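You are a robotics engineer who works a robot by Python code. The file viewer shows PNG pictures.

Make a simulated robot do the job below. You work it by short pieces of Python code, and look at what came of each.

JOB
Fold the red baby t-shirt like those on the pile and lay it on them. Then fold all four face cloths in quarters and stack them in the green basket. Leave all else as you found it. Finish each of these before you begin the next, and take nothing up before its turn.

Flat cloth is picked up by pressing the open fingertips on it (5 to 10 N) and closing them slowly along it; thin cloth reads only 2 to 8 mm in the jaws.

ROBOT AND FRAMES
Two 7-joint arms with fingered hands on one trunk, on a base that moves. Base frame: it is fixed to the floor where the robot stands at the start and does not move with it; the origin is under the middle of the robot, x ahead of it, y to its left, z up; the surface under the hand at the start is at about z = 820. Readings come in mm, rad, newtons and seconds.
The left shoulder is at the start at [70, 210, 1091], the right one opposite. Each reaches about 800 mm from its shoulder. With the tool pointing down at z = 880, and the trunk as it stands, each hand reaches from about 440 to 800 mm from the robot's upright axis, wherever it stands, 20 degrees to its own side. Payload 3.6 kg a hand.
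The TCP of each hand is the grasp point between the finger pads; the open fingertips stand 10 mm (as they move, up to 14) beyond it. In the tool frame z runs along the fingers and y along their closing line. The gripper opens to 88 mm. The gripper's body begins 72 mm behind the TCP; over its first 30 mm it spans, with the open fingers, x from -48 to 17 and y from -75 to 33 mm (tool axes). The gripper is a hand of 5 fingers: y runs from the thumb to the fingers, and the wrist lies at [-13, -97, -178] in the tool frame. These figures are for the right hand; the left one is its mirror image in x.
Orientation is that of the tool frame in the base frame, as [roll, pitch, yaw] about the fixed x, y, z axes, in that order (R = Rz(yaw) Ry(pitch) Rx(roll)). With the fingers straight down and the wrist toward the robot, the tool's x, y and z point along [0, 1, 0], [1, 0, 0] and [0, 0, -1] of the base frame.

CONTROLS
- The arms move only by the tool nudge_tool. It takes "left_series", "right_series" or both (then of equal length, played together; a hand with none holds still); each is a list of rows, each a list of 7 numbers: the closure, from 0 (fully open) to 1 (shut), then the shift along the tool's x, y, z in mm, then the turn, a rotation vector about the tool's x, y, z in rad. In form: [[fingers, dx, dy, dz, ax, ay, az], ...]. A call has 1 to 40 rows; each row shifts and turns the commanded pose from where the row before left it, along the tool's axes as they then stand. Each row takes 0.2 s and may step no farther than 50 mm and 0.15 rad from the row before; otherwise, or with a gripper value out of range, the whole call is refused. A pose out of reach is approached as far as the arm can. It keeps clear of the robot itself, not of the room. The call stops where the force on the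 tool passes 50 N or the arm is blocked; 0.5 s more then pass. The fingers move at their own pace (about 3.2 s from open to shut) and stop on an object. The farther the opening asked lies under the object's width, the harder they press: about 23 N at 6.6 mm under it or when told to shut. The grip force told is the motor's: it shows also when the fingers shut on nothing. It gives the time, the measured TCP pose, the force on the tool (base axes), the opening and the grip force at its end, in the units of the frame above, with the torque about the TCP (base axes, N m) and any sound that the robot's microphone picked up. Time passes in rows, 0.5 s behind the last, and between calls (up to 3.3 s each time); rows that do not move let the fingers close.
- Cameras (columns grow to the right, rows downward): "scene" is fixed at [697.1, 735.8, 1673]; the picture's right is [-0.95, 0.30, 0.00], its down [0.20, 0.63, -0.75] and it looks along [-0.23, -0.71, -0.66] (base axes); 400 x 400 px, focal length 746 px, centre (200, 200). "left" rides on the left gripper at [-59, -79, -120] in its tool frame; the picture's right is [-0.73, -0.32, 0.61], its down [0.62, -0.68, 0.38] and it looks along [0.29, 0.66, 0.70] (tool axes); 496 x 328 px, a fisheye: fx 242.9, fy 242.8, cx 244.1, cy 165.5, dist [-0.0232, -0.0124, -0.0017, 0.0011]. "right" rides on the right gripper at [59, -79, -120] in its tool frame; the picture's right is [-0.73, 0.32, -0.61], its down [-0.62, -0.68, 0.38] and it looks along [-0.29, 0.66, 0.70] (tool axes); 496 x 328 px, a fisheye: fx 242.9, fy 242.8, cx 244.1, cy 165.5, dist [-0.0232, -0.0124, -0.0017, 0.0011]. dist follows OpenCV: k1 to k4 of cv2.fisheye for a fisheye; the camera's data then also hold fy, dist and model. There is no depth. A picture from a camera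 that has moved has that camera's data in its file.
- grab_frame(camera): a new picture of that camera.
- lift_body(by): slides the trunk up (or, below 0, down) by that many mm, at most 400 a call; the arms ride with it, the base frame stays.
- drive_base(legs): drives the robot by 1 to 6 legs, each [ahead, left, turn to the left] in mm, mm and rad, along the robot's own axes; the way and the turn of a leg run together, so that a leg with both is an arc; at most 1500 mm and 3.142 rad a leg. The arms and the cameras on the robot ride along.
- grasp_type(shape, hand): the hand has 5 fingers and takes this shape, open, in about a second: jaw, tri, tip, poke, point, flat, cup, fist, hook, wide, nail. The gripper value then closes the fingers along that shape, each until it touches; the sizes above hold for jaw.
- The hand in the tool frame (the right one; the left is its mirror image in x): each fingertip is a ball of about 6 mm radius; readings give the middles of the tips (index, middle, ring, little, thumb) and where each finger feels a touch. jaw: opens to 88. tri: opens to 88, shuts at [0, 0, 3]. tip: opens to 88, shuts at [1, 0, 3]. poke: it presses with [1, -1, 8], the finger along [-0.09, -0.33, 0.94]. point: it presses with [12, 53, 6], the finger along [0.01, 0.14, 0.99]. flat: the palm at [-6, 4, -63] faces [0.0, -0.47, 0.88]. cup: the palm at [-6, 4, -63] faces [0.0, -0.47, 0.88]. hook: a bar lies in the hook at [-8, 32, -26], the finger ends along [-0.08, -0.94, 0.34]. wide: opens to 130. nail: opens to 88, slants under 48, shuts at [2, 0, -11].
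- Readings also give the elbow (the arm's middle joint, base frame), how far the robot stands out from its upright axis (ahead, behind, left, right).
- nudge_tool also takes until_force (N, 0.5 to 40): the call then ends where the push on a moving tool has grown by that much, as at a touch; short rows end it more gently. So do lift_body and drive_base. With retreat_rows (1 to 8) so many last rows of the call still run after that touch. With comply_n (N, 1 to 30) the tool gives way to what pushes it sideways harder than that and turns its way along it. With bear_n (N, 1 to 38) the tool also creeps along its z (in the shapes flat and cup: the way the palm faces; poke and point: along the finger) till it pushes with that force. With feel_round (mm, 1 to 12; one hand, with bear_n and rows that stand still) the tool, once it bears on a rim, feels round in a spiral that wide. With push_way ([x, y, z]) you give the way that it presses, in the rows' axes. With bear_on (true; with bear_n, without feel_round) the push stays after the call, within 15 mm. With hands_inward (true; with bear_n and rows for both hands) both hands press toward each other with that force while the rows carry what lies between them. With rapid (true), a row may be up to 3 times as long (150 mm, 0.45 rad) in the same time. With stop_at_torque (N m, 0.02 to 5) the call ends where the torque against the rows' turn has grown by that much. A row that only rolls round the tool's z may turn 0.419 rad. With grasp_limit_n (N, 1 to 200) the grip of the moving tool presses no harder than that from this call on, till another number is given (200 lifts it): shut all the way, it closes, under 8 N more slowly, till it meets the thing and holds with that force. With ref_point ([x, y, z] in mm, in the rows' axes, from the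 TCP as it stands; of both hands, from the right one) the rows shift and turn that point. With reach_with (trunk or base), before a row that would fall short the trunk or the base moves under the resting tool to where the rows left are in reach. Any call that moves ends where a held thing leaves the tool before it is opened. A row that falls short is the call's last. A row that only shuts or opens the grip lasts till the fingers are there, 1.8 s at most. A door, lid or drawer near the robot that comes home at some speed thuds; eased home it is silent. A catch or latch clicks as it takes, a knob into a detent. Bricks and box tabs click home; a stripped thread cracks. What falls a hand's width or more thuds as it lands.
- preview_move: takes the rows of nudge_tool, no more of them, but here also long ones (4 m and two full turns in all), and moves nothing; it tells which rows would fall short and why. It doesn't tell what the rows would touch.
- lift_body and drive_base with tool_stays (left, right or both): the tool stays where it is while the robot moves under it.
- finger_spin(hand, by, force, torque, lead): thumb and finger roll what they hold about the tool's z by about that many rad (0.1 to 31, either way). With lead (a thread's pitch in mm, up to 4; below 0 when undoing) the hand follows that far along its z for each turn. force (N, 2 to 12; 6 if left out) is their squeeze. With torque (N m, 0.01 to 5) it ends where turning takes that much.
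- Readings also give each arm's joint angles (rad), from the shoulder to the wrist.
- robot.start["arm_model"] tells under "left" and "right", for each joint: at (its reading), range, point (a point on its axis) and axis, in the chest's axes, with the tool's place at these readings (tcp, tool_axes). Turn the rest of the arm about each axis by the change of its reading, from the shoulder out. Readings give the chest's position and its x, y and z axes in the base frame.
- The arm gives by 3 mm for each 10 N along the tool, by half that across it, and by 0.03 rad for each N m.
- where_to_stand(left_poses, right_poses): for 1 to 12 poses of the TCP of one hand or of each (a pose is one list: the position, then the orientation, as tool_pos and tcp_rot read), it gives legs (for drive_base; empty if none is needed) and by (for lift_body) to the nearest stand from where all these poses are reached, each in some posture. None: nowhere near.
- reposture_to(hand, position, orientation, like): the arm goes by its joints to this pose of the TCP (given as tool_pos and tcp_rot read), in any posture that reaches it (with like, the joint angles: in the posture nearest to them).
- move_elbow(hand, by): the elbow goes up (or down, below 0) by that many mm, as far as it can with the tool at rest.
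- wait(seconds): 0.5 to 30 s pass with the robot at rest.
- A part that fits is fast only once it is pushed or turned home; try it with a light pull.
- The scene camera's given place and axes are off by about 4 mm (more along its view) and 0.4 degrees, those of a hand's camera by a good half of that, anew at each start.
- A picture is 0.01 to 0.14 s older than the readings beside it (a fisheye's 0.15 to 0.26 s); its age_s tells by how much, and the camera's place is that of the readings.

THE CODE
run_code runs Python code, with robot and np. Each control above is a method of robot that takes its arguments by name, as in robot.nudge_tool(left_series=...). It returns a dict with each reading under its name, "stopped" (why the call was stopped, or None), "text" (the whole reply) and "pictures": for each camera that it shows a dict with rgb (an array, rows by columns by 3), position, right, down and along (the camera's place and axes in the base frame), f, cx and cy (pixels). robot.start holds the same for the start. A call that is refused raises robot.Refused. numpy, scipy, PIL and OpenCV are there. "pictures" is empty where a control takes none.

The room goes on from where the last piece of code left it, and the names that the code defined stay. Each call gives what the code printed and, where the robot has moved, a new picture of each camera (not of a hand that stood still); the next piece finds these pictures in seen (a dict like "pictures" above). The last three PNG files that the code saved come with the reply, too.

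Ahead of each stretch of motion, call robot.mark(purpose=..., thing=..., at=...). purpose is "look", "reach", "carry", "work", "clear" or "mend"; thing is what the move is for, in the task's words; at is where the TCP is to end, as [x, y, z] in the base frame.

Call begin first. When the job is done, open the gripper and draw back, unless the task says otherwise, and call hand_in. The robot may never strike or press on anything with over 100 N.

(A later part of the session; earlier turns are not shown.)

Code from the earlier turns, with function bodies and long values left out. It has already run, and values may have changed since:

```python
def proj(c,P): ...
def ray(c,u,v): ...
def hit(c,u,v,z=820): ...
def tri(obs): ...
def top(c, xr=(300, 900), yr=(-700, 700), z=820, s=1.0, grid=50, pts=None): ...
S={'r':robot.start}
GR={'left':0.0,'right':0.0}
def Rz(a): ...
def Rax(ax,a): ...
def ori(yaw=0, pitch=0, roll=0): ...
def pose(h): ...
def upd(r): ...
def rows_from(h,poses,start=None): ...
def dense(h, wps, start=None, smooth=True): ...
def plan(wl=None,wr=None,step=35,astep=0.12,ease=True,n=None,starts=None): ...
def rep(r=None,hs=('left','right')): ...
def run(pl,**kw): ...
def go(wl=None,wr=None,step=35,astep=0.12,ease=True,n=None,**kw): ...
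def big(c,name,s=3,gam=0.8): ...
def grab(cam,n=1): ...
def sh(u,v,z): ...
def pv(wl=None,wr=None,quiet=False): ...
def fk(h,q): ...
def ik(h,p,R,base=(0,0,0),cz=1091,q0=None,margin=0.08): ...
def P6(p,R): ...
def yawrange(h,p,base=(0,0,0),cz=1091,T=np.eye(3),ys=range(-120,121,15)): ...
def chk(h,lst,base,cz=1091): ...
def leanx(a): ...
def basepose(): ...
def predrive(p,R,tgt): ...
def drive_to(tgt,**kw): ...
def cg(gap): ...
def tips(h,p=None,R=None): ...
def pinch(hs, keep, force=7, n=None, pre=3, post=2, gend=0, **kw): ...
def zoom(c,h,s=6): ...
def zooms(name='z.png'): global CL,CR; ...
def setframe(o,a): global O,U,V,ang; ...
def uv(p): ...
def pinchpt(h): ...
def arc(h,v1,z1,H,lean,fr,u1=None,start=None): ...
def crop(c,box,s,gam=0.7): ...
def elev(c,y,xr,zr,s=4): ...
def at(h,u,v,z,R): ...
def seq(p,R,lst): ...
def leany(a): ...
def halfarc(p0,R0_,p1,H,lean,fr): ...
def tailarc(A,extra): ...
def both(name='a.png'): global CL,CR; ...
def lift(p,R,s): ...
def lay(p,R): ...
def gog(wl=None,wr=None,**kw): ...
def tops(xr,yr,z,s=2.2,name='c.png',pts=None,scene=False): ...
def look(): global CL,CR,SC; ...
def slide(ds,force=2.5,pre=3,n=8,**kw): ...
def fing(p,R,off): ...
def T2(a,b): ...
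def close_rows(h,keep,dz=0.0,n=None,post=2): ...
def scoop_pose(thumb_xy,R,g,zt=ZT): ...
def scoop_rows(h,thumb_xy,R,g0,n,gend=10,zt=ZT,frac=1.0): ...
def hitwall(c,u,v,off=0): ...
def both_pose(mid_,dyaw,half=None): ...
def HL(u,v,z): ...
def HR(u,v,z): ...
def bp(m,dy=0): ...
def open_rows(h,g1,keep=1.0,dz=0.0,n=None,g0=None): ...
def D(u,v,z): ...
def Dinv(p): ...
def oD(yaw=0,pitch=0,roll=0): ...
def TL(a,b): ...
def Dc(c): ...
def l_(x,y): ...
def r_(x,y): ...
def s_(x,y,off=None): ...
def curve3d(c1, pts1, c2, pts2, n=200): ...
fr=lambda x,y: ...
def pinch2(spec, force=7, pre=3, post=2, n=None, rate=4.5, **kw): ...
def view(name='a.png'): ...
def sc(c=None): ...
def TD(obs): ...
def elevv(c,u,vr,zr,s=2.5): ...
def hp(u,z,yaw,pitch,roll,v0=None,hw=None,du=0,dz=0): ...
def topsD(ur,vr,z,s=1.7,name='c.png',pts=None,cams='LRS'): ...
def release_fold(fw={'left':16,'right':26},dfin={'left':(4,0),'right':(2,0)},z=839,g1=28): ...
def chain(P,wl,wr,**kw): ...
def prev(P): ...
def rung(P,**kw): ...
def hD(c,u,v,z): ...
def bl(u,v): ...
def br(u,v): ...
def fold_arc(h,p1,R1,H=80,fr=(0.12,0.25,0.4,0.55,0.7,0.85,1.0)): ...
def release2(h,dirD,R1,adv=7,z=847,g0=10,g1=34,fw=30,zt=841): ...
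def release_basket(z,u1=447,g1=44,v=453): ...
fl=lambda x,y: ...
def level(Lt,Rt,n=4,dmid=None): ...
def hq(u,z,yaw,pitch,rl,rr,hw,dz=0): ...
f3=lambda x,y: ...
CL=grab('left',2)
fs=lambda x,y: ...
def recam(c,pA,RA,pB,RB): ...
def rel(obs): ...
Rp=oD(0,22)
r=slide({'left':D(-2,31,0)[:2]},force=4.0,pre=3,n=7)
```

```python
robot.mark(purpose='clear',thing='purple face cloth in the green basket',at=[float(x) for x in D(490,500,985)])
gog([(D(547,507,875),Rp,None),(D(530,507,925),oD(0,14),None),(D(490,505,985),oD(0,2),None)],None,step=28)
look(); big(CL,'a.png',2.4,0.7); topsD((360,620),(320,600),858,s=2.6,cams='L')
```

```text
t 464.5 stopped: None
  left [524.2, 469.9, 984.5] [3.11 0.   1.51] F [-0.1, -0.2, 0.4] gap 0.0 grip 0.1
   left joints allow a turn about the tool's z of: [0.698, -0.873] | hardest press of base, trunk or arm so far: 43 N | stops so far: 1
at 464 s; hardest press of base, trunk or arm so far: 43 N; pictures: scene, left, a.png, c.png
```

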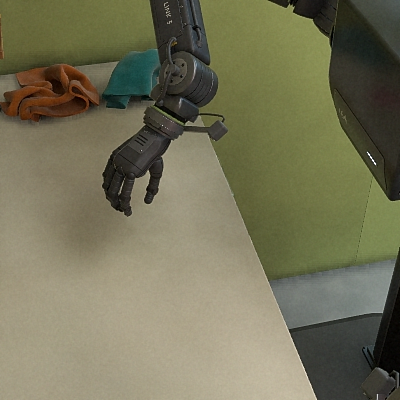

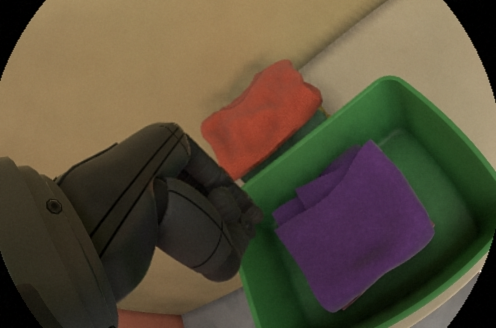

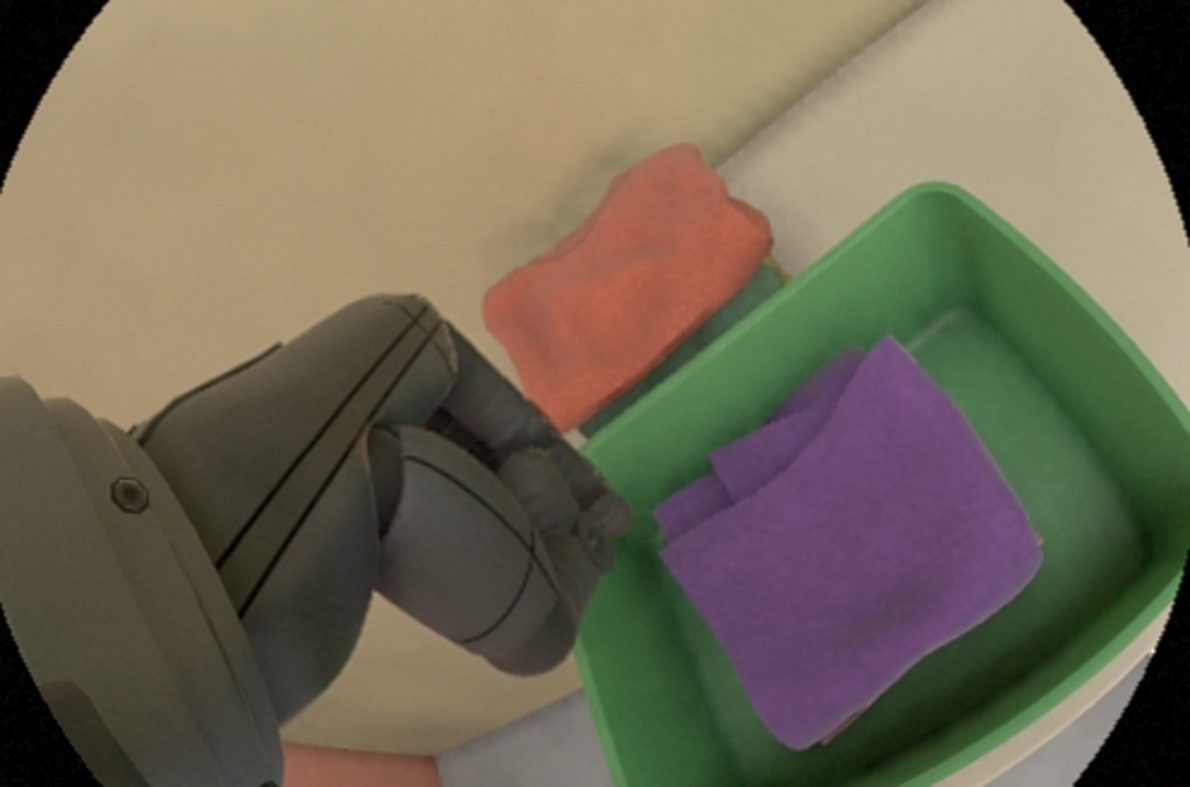

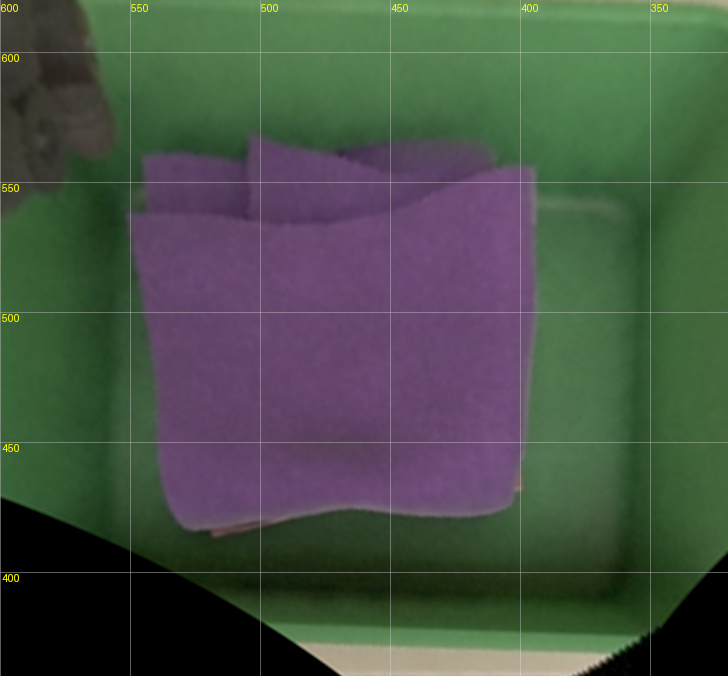

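```python
for yaw in (90,80,70):
    for pit in (0,-8):
        Rt=oD(yaw,pit)
        t=pv([(D(520,500,960),oD(yaw*0.6,0),None),(D(547,497,900),Rt,None),(D(547,497,858),Rt,None),(D(543,535,864),Rt,None)],None,quiet=True)
        print(yaw,pit,t[:200])
print(S['r']['left_joints'] if 'left_joints' in S['r'] else list(S['r'].keys()))
crop(CL,(240,120,400,270),8,0.55).save('b.png')
```

```text
90 0 every row is in reach
90 -8 every row is in reach
80 0 every row is in reach
80 -8 every row is in reach
70 0 every row is in reach
70 -8 every row is in reach
['stopped', 'text', 't', 'left_tool_pos', 'left_tcp_rot', 'left_contact_force', 'left_torque', 'left_finger_gap', 'left_grip_force', 'left_shape', 'left_fingertips', 'left_joint angles', 'left_elbow', 'right_tool_pos', 'right_tcp_rot', 'right_contact_force', 'right_torque', 'right_finger_gap', 'right_grip_force', 'right_shape', 'right_fingertips', 'right_joint angles', 'right_elbow', 'trunk travel left (down, up)', 'robot x, y, heading', 'stands out', 'chest position', 'chest axes', 'pictures', 'arm_model', "left joints allow a turn about the tool's z of", "right joints allow a turn about the tool's z of", 'stopped in row 9 (right hand)', 'left_mean force', 'right_mean force', 'right_touch', 'stopped in row 4 (right hand)', 'left hand out of reach, approached as far as the arm can', 'stopped in row 8 (right hand)', 'left_touch', 'the right wrist leant on something, up to 44 N', 'hardest press of base, trunk or arm so far', 'stops so far', 'the right wrist leant on something, up to 11 N', 'stopped in row 4 (left hand)']
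at 464 s; hardest press of base, trunk or arm so far: 43 N; pictures: scene, b.png
```

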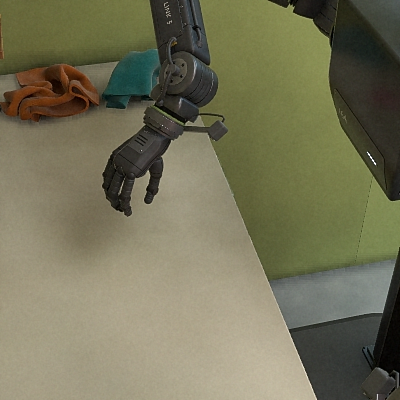

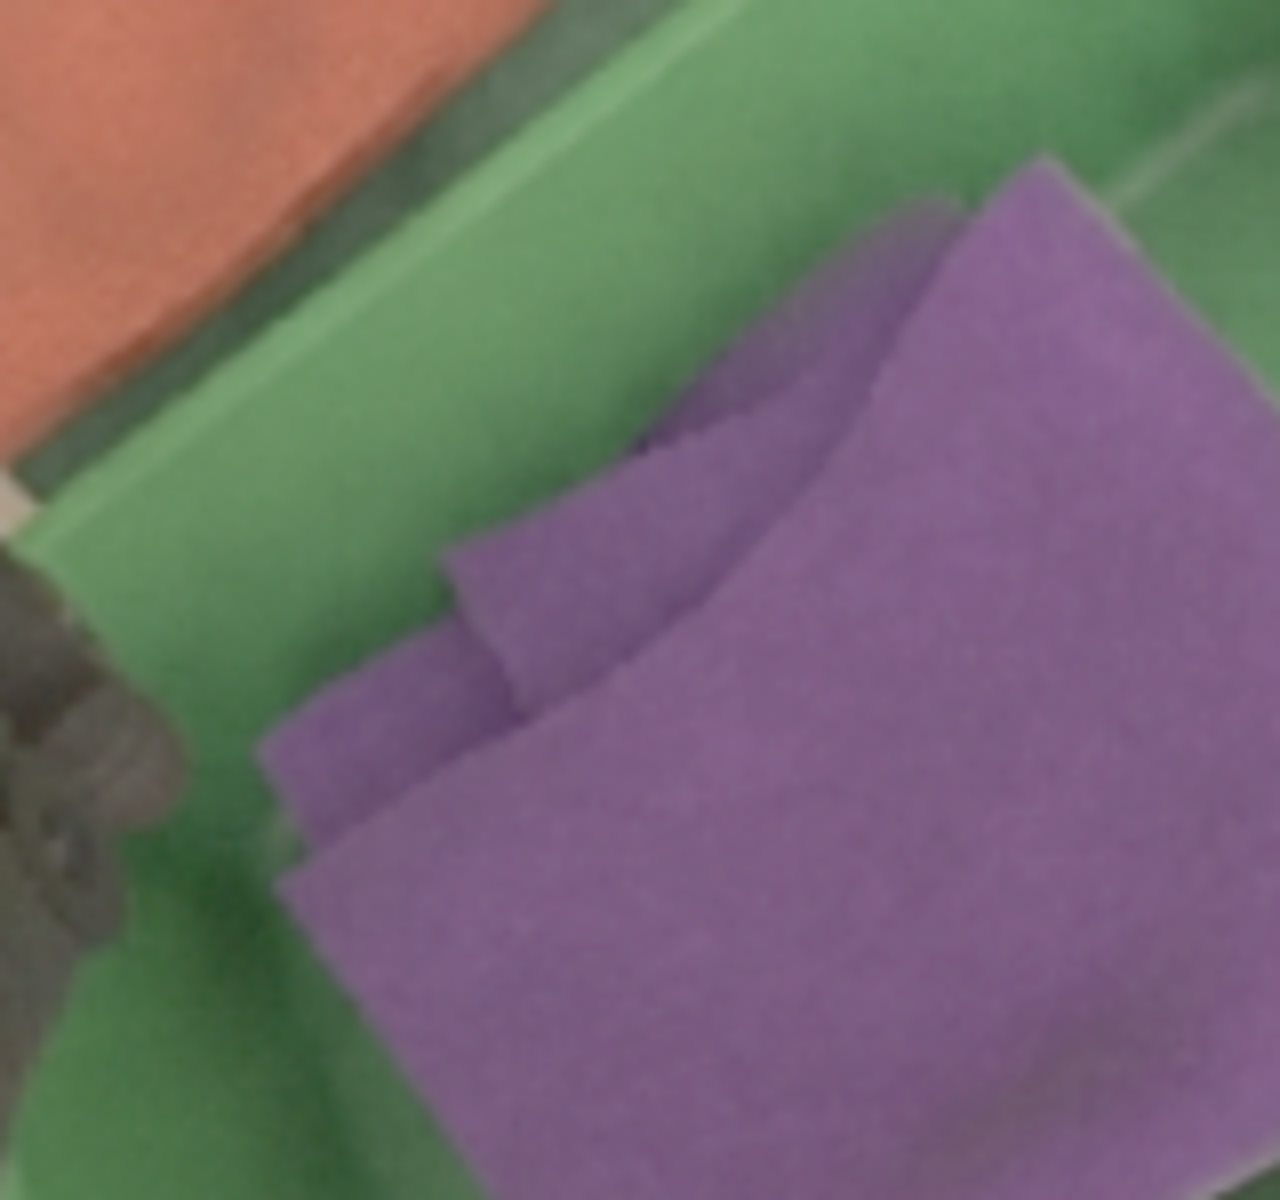

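```python
robot.mark(purpose='mend',thing='inner corner of the purple face cloth',at=[float(x) for x in D(548,497,858)])
CLa=CL
r=upd(robot.grasp_type(shape='tip',hand='left')); GR['left']=0.0
print(r['left_fingertips'],r['left_finger_gap'])
gog([(D(515,500,970),oD(45,2),cg(55)),(D(540,497,935),oD(85,4),cg(28)),(D(546,497,893),oD(90,4),cg(26))],None,step=24,astep=0.13)
print(S['r']['left_fingertips'],S['r']['left_finger_gap'])
look(); big(CL,'a.png',2.4,0.7); topsD((470,620),(400,600),858,s=3.5,cams='L')
```

```text
[[0.1, 46.3, 3.0], [7.3, -3.1, -39.3], [21.0, -5.9, -46.4], [30.8, -6.8, -51.4], [-0.4, -46.4, 2.1]] 81.4
t 471.4 stopped: None
  left [579.3, 457.0, 893.4] [ 3.07 -0.    3.06] F [0.2, -0.5, 0.5] gap 27.2 grip 0.0
   left joints allow a turn about the tool's z of: [1.222, -0.873] | hardest press of base, trunk or arm so far: 43 N | stops so far: 1
[[0.1, 19.2, 2.7], [7.1, -4.0, -39.4], [21.0, -5.9, -46.4], [30.3, -7.1, -52.1], [-0.2, -19.8, 1.9]] 27.2
at 471 s; hardest press of base, trunk or arm so far: 43 N; pictures: scene, left, a.png, c.png
```

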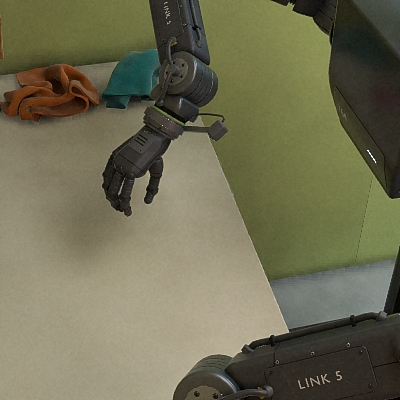

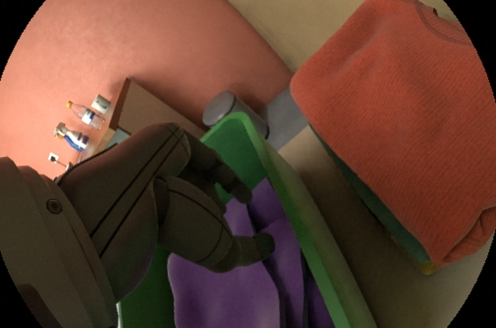

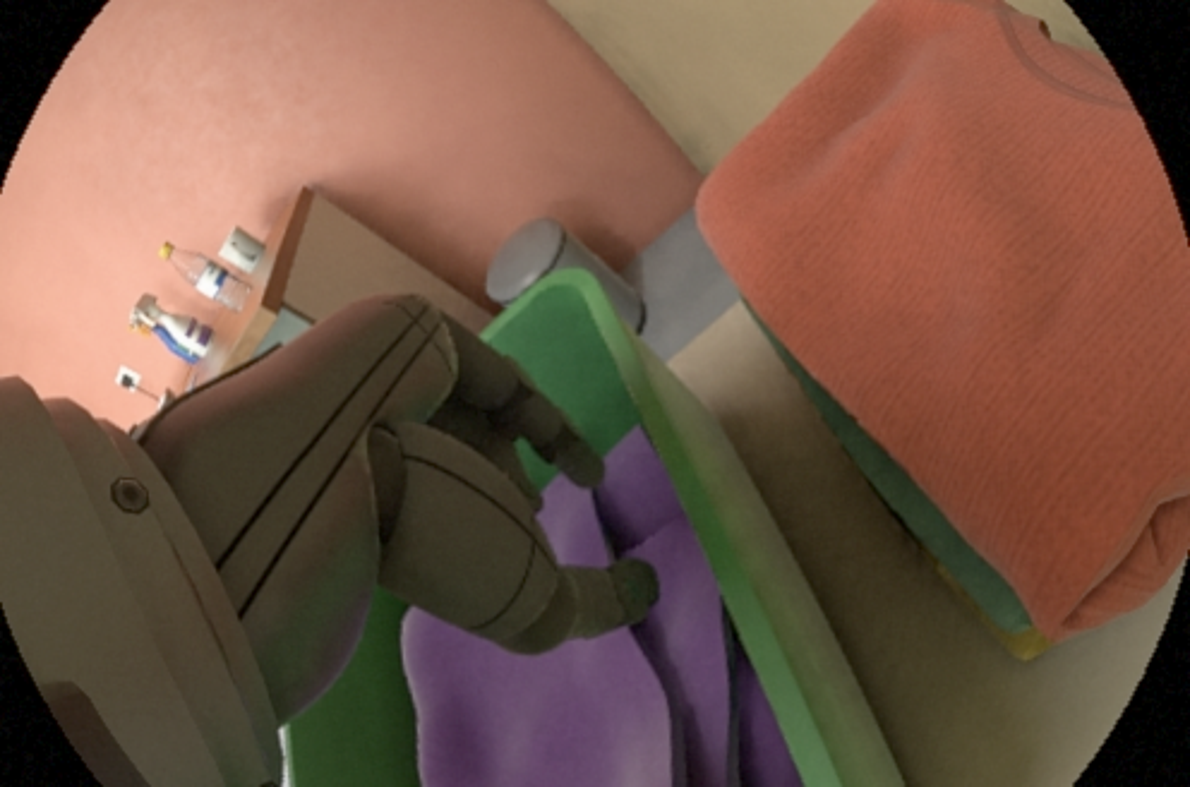

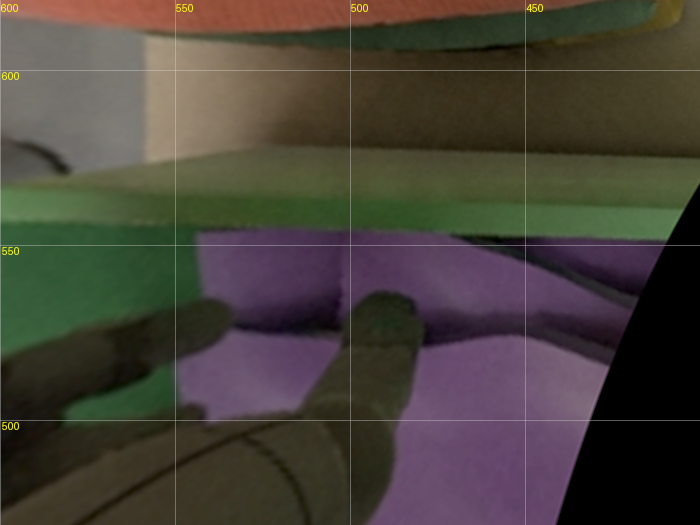

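```python
Rt=oD(90,-3)
gog([(D(548,494,872),Rt,None),(D(548.5,494,857),Rt,None)],None,step=14)
rows=[[float(cg(26*(1-i/6))) if i<6 else 1.0,0,11/6,0,0,0,0] for i in range(1,7)]+[[1.0,0,0,0,0,0,0]]*2
r=upd(robot.nudge_tool(left_series=rows,grasp_limit_n=7)); GR['left']=1.0; rep(r,('left',)); print(r['left_fingertips'])
look(); crop(CL,(130,100,350,328),4.5,0.55).save('a.png')
```

```text
t 473.4 stopped: None
  left [582.7, 453.0, 860.1] [-3.09 -0.    3.08] F [0.1, 0.2, 3.1] gap 21.9 grip 0.1
   left joints allow a turn about the tool's z of: [2.618, -0.175] | hardest press of base, trunk or arm so far: 43 N | stops so far: 1
t 475.5 stopped: None
  left [583.2, 464.9, 856.5] [-3.09  0.    3.08] F [0.5, -1.4, 2.5] gap 11.4 grip 6.9
   left_mean force: [0.07, -1.48, 2.37] | right_mean force: [-0.63, -0.15, -0.22] | left joints allow a turn about the tool's z of: [2.443, -0.349] | hardest press of base, trunk or arm so far: 43 N | stops so far: 1
[[-2.0, 6.4, 1.9], [7.1, -1.8, -49.1], [20.6, -4.5, -53.6], [30.7, -5.7, -59.7], [-1.1, -8.5, 1.8]]
at 476 s; hardest press of base, trunk or arm so far: 43 N; pictures: scene, left, a.png
```

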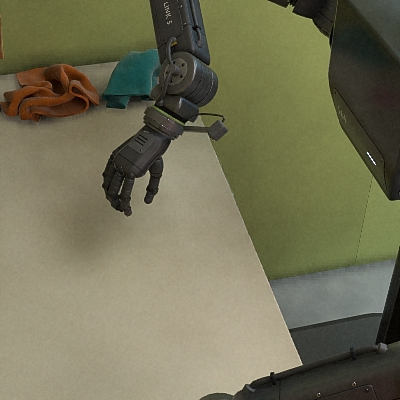

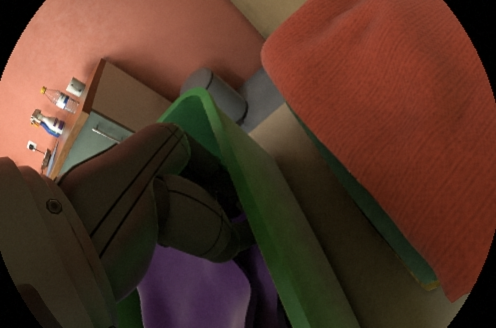

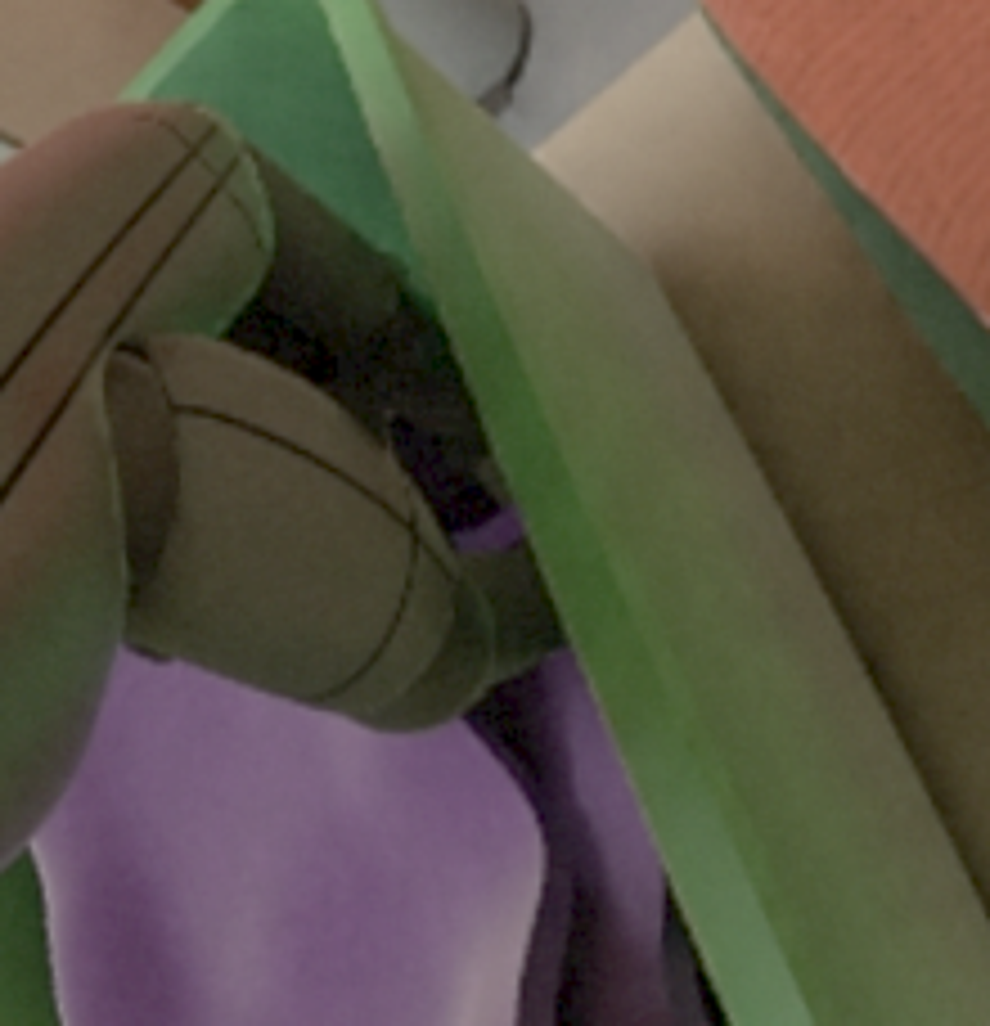

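```python
gog([(D(547,507,868),oD(90,2),1.0),(D(544,520,871),oD(90,8),1.0)],None,step=10)
print(S['r']['left_fingertips'])
look(); crop(CL,(130,100,350,328),4.5,0.55).save('a.png'); topsD((470,620),(400,600),864,s=3.5,cams='L')
```

```text
t 477.0 stopped: None
  left [578.5, 481.2, 870.4] [ 3.   -0.    3.07] F [-0.6, -1.1, 0.5] gap 11.4 grip 7.2
   left joints allow a turn about the tool's z of: [2.618, 0.0] | hardest press of base, trunk or arm so far: 43 N | stops so far: 1
[[-2.2, 6.9, 2.3], [7.1, -1.8, -49.1], [20.5, -4.6, -55.2], [30.7, -5.7, -59.7], [-1.1, -8.5, 1.8]]
at 477 s; hardest press of base, trunk or arm so far: 43 N; pictures: scene, left, a.png, c.png
```

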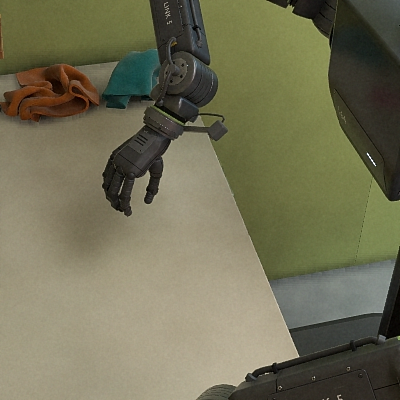

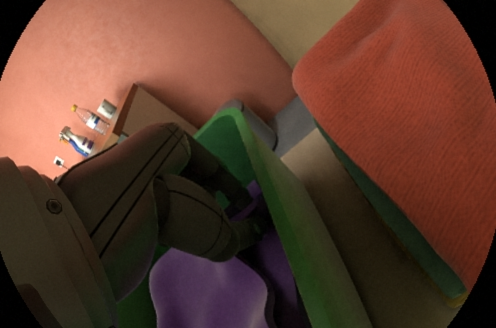

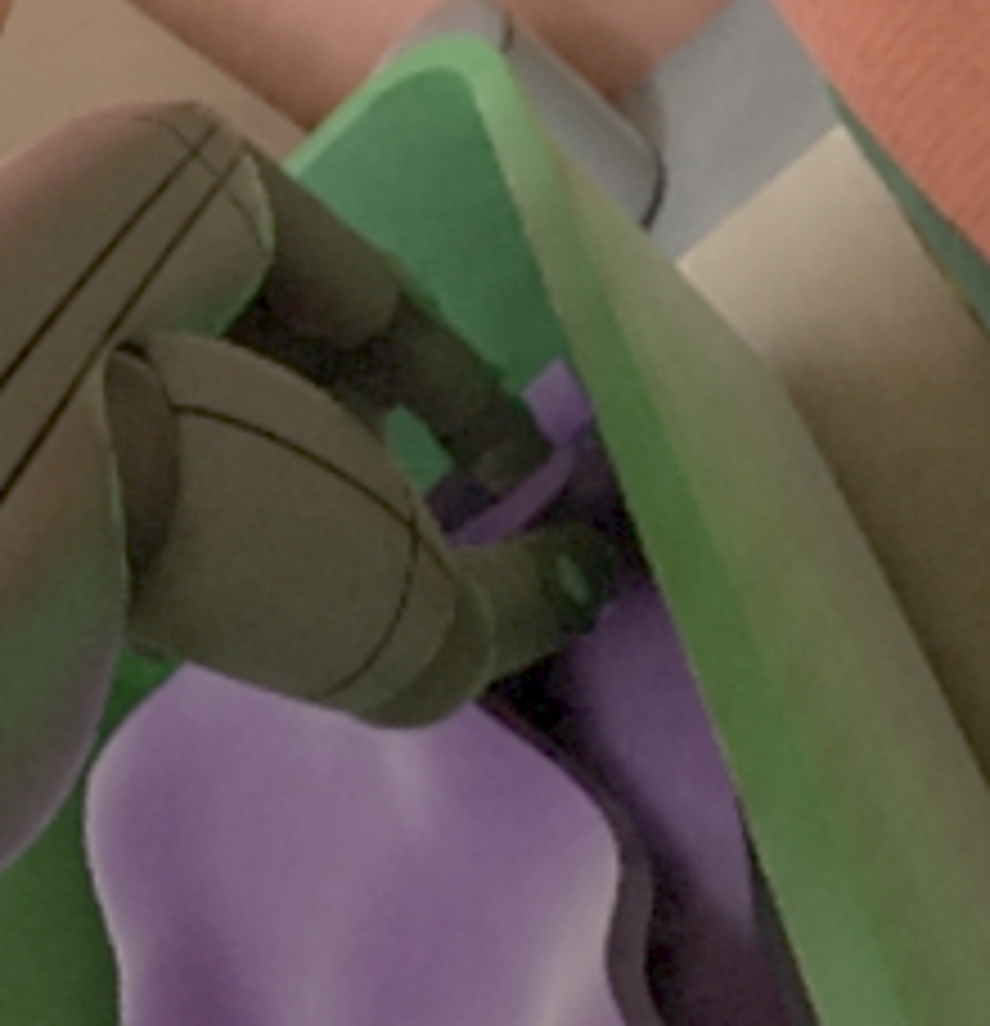

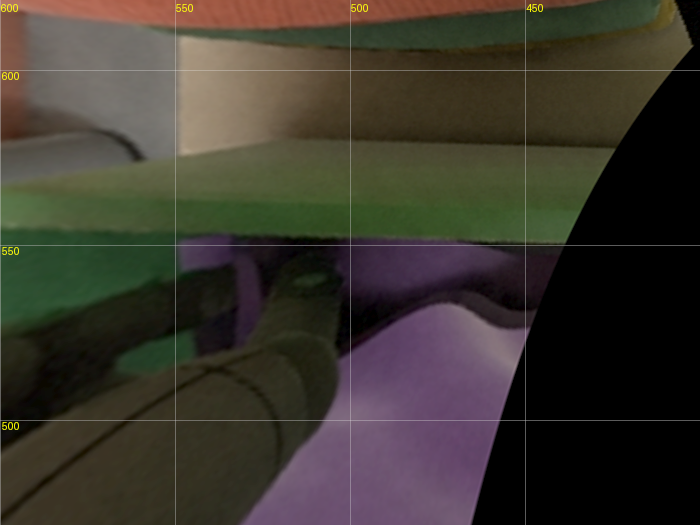

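```python
CLb=CL
gog([(D(543,531,868),oD(90,15),1.0)],None,step=8)
print(S['r']['left_fingertips'],S['r'].get('left_touch'))
look(); crop(CL,(130,100,350,328),4.5,0.55).save('a.png'); topsD((470,620),(400,600),858,s=3.5,cams='L')
```

```text
NOT MOVED: left hand would fall short: row 1 (row 1: joint 3, 6 at its end (1 is at the shoulder); short by 3.0 mm and 0.052 rad; another posture of the arm reaches the last pose; with reach_with the robot looks for a place from which the rows are in reach)
Traceback (most recent call last):
  File "code189", line 2, in <module>
    gog([(D(543,531,868),oD(90,15),1.0)],None,step=8)
    ~~~^^^^^^^^^^^^^^^^^^^^^^^^^^^^^^^^^^^^^^^^^^^^^^
  File "code52", line 5, in gog
    print('NOT MOVED:',t); raise RuntimeError('out of reach')
                           ^^^^^^^^^^^^^^^^^^^^^^^^^^^^^^^^^^
RuntimeError: out of reach
at 477 s; hardest press of base, trunk or arm so far: 43 N; pictures: scene
```

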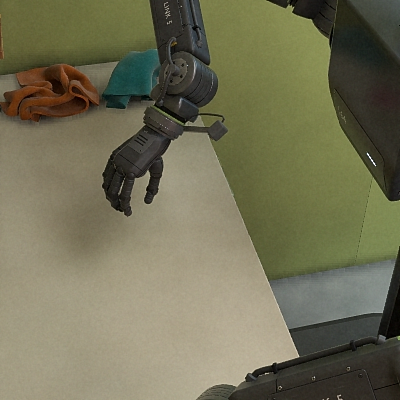

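```python
for y,p_ in [(90,8),(82,8),(78,10),(75,12)]:
    print(y,p_,pv([(D(543,531,868),oD(y,p_),1.0)],None,quiet=True)[:80])
gog([(D(544,526,870),oD(86,8),1.0),(D(543,531,868),oD(82,8),1.0)],None,step=8)
print(S['r']['left_fingertips'],S['r'].get('left_touch'))
look(); crop(CL,(130,100,350,328),4.5,0.55).save('a.png'); topsD((470,620),(400,600),858,s=3.5,cams='L')
```

```text
90 8 every row is in reach
82 8 every row is in reach
78 10 every row is in reach
75 12 every row is in reach
t 478.6 stopped: None
  left [578.6, 491.8, 868.2] [3.   0.   2.93] F [-0.2, 0.4, 0.3] gap 11.2 grip 6.5
   left joints allow a turn about the tool's z of: [2.443, -0.175] | hardest press of base, trunk or arm so far: 43 N | stops so far: 1
[[-2.2, 6.9, 2.3], [7.1, -1.8, -49.1], [20.5, -4.6, -55.2], [30.7, -5.7, -59.7], [-1.1, -8.5, 1.8]] [None, [9.1, 34.7, -22.7], None, None, None]
at 479 s; hardest press of base, trunk or arm so far: 43 N; pictures: scene, left, a.png, c.png
```

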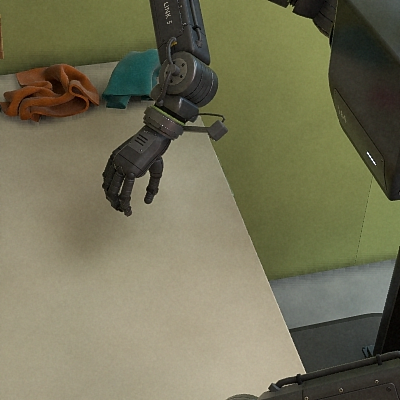

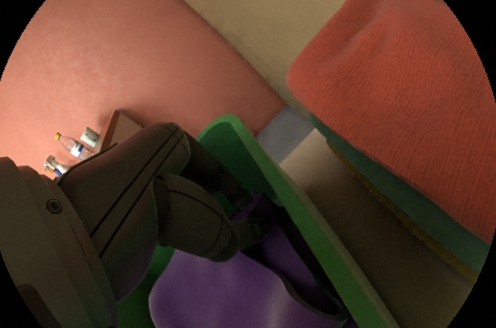

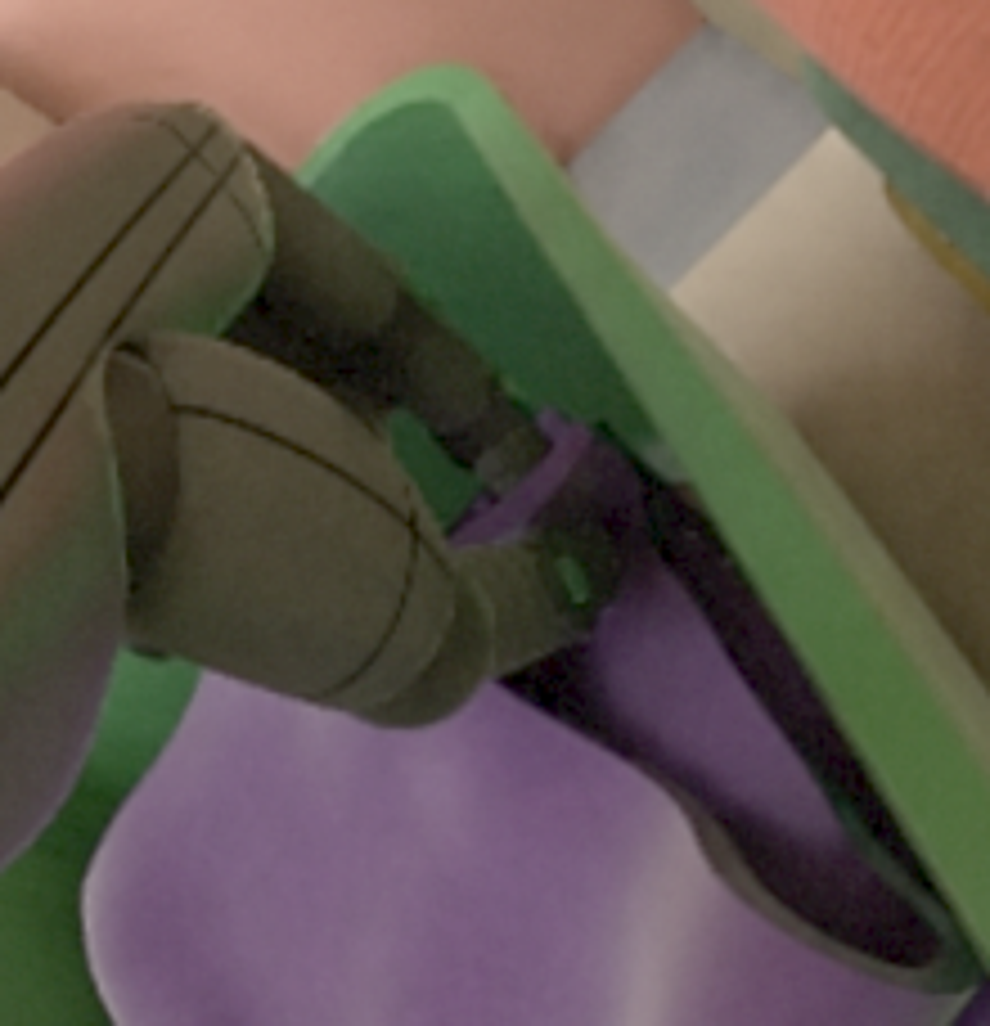

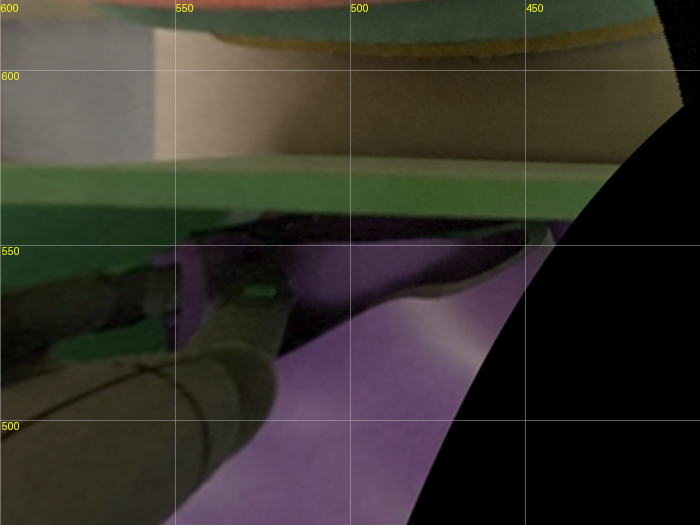

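```python
robot.mark(purpose='clear',thing='purple face cloth in the green basket',at=[float(x) for x in D(500,470,1000)])
Rt=oD(82,8)
o=[(D(544,531,865),Rt,cg(10)),(D(544,531,865),Rt,cg(17)),(D(544,531,866),Rt,cg(22)),(D(544,531,868),Rt,cg(22)),(D(545,531,876),Rt,cg(22)),(D(545,529,893),Rt,cg(22))]
P=chain({'left':o},[(D(540,520,935),oD(76,6),cg(24)),(D(515,490,985),oD(40,4),cg(30)),(D(485,470,1000),oD(0,4),cg(32))],None,step=30,astep=0.14)
rung(P)
look(); big(CL,'a.png',2.4,0.7); topsD((360,620),(320,600),860,s=2.6,cams='L')
```

```text
t 483.6 stopped: None
  left [516.7, 435.1, 1000.2] [3.07 0.   1.5 ] F [0.5, 0.2, 0.8] gap 30.9 grip 0.1
   left joints allow a turn about the tool's z of: [0.698, -0.698] | hardest press of base, trunk or arm so far: 43 N | stops so far: 1
at 484 s; hardest press of base, trunk or arm so far: 43 N; pictures: scene, left, a.png, c.png
```

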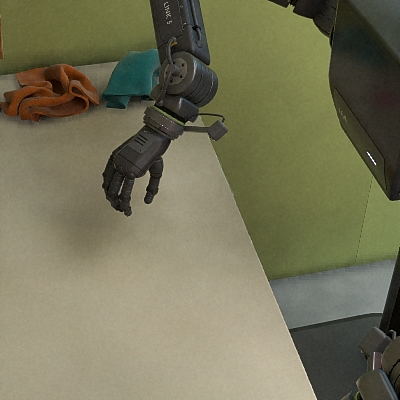

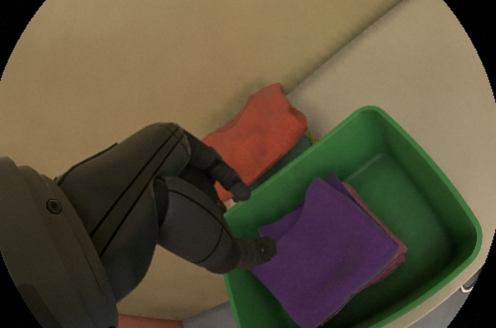

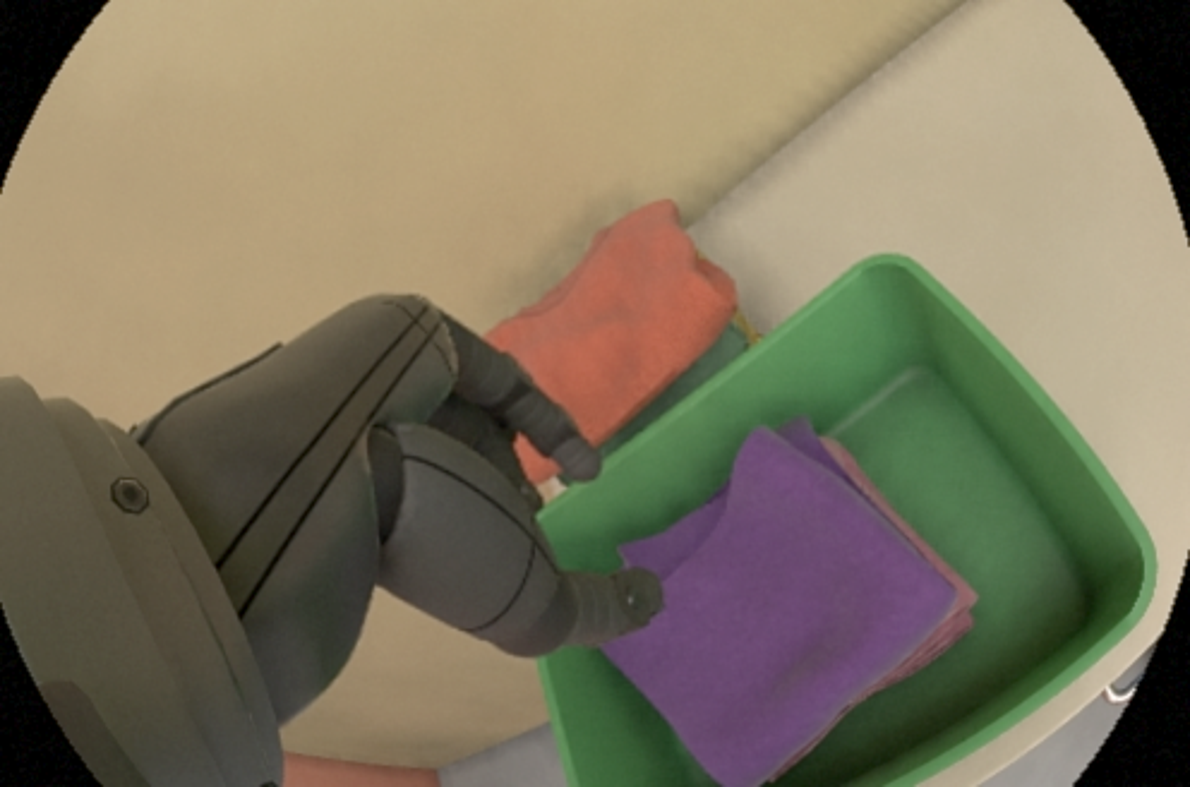

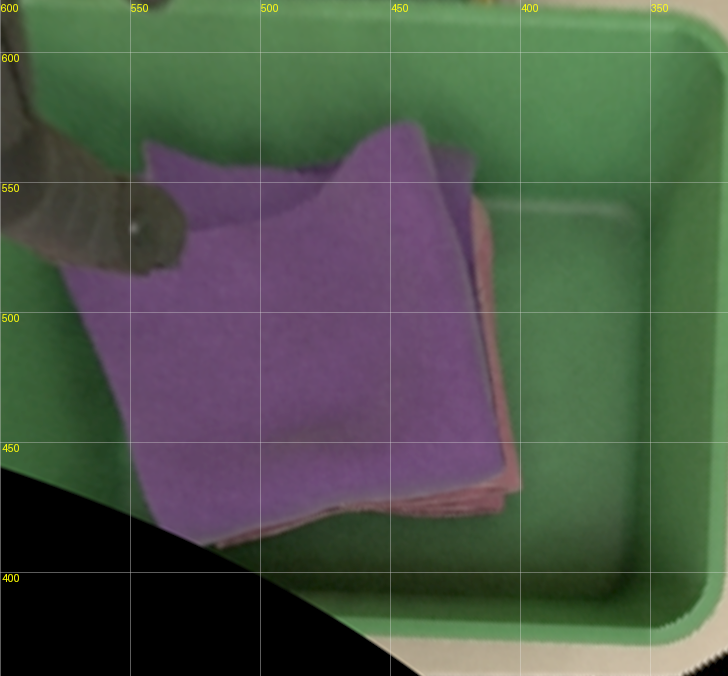

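```python
robot.mark(purpose='mend',thing='top layer of the purple face cloth',at=[float(x) for x in D(524,497,865)])
CLa=CL
Rt=oD(15,7)
print(pv([(D(522,497,890),Rt,None),(D(524,497,865),Rt,None),(D(538,488,876),oD(12,18),None),(D(550,472,874),oD(8,28),None)],None,quiet=True)[:200])
gog([(D(508,490,935),oD(10,6),cg(26)),(D(522,497,892),Rt,cg(25))],None,step=28)
look(); big(CL,'a.png',2.4,0.7); topsD((450,620),(390,600),868,s=3.5,cams='L')
print(S['r']['left_fingertips'])
```

```text
every row is in reach
t 485.3 stopped: None
  left [554.2, 459.7, 891.2] [ 3.03 -0.    1.76] F [-0.8, 0.2, 0.9] gap 23.1 grip 0.2
   left joints allow a turn about the tool's z of: [1.571, -1.047] | hardest press of base, trunk or arm so far: 43 N | stops so far: 1
[[-0.5, 19.0, 3.9], [7.5, -4.0, -40.1], [21.2, -5.6, -46.8], [30.2, -6.4, -51.4], [0.1, -20.0, 2.9]]
at 485 s; hardest press of base, trunk or arm so far: 43 N; pictures: scene, left, a.png, c.png
```

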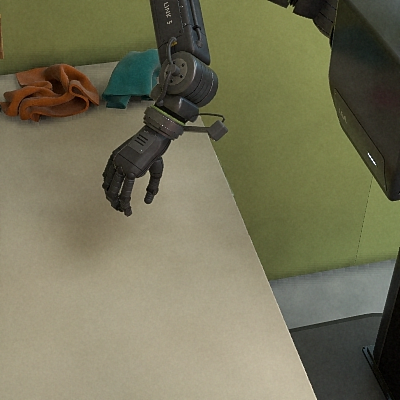

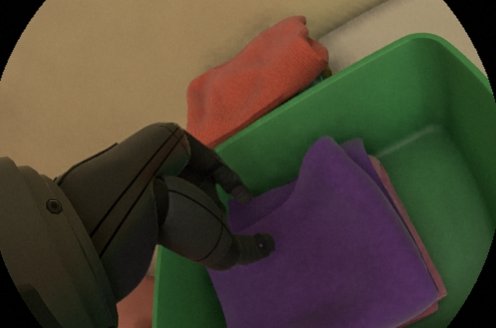

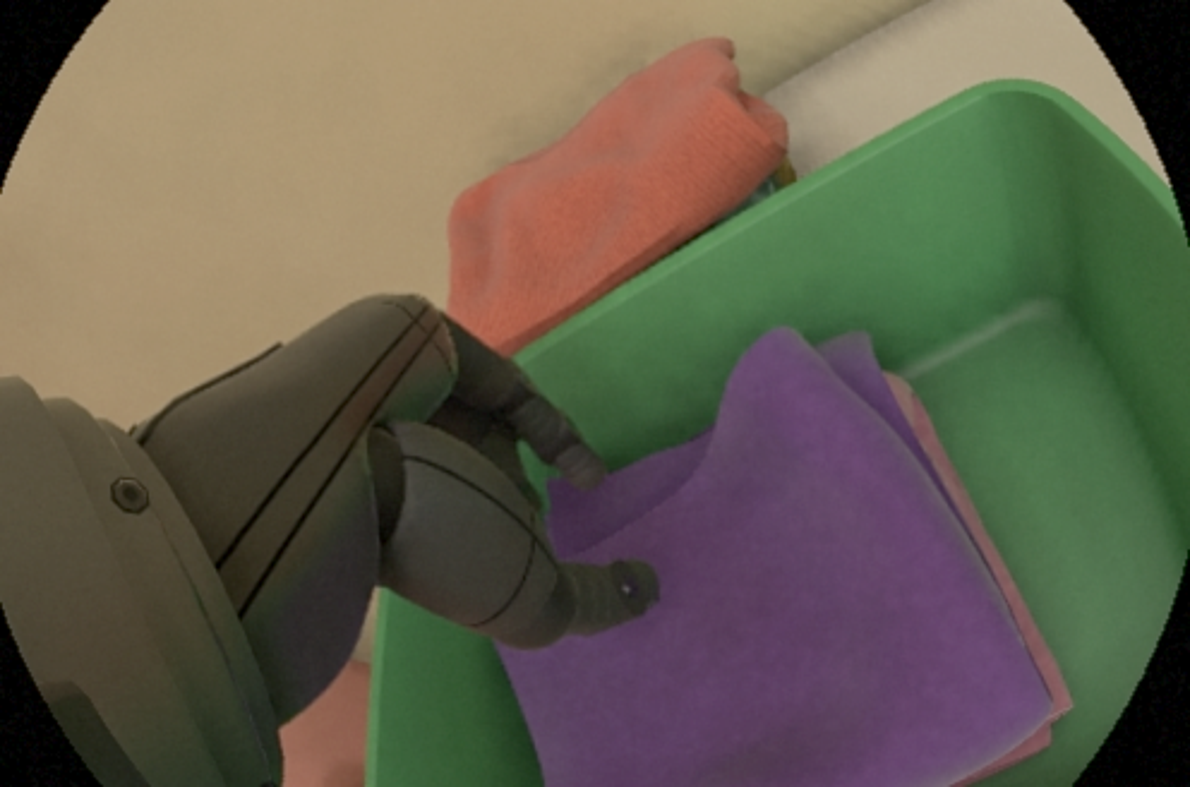

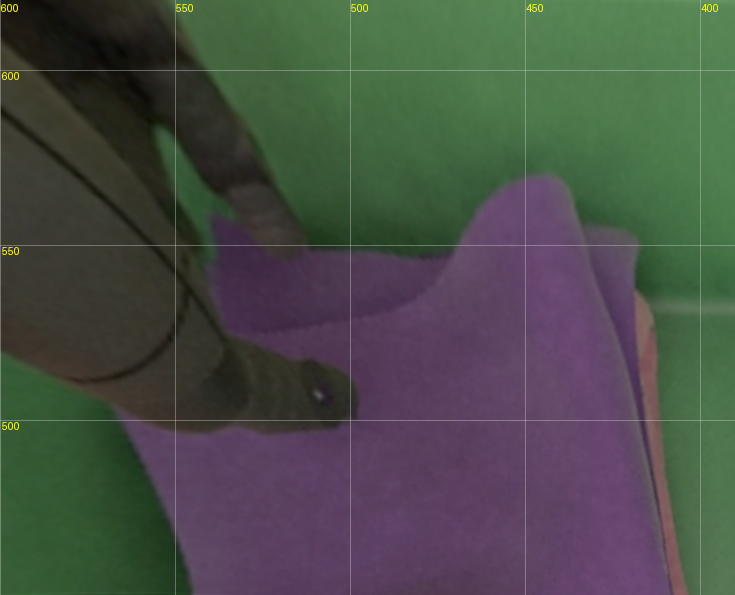

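```python
Rt=oD(15,2)
gog([(D(523.5,496,876),oD(15,4),None),(D(524,496,863),Rt,None)],None,step=12)
rows=[[float(cg(24*(1-i/6))) if i<6 else 1.0,0,7/6,0,0,0,0] for i in range(1,7)]+[[1.0,0,0,0,0,0,0]]*2
r=upd(robot.nudge_tool(left_series=rows,grasp_limit_n=7)); GR['left']=1.0; rep(r,('left',)); print(r['left_fingertips'])
look(); crop(CL,(130,60,430,328),4,0.55).save('a.png')
```

```text
t 486.7 stopped: None
  left [557.8, 458.7, 864.0] [3.11 0.   1.77] F [-0.1, 0.2, 2.7] gap 24.1 grip 0.1
   left joints allow a turn about the tool's z of: [1.396, -1.222] | hardest press of base, trunk or arm so far: 43 N | stops so far: 1
t 488.5 stopped: None
  left [564.9, 460.0, 864.2] [3.11 0.   1.77] F [-1.7, 0.0, 2.3] gap 12.8 grip 6.8
   left_mean force: [-1.37, -0.15, 2.61] | right_mean force: [-0.31, 0.23, -0.65] | left joints allow a turn about the tool's z of: [1.396, -1.396] | hardest press of base, trunk or arm so far: 43 N | stops so far: 1
[[-2.0, 8.1, 2.8], [7.3, -1.9, -49.8], [20.5, -5.1, -54.0], [30.9, -5.2, -58.9], [0.6, -10.3, 0.4]]
at 489 s; hardest press of base, trunk or arm so far: 43 N; pictures: scene, left, a.png
```

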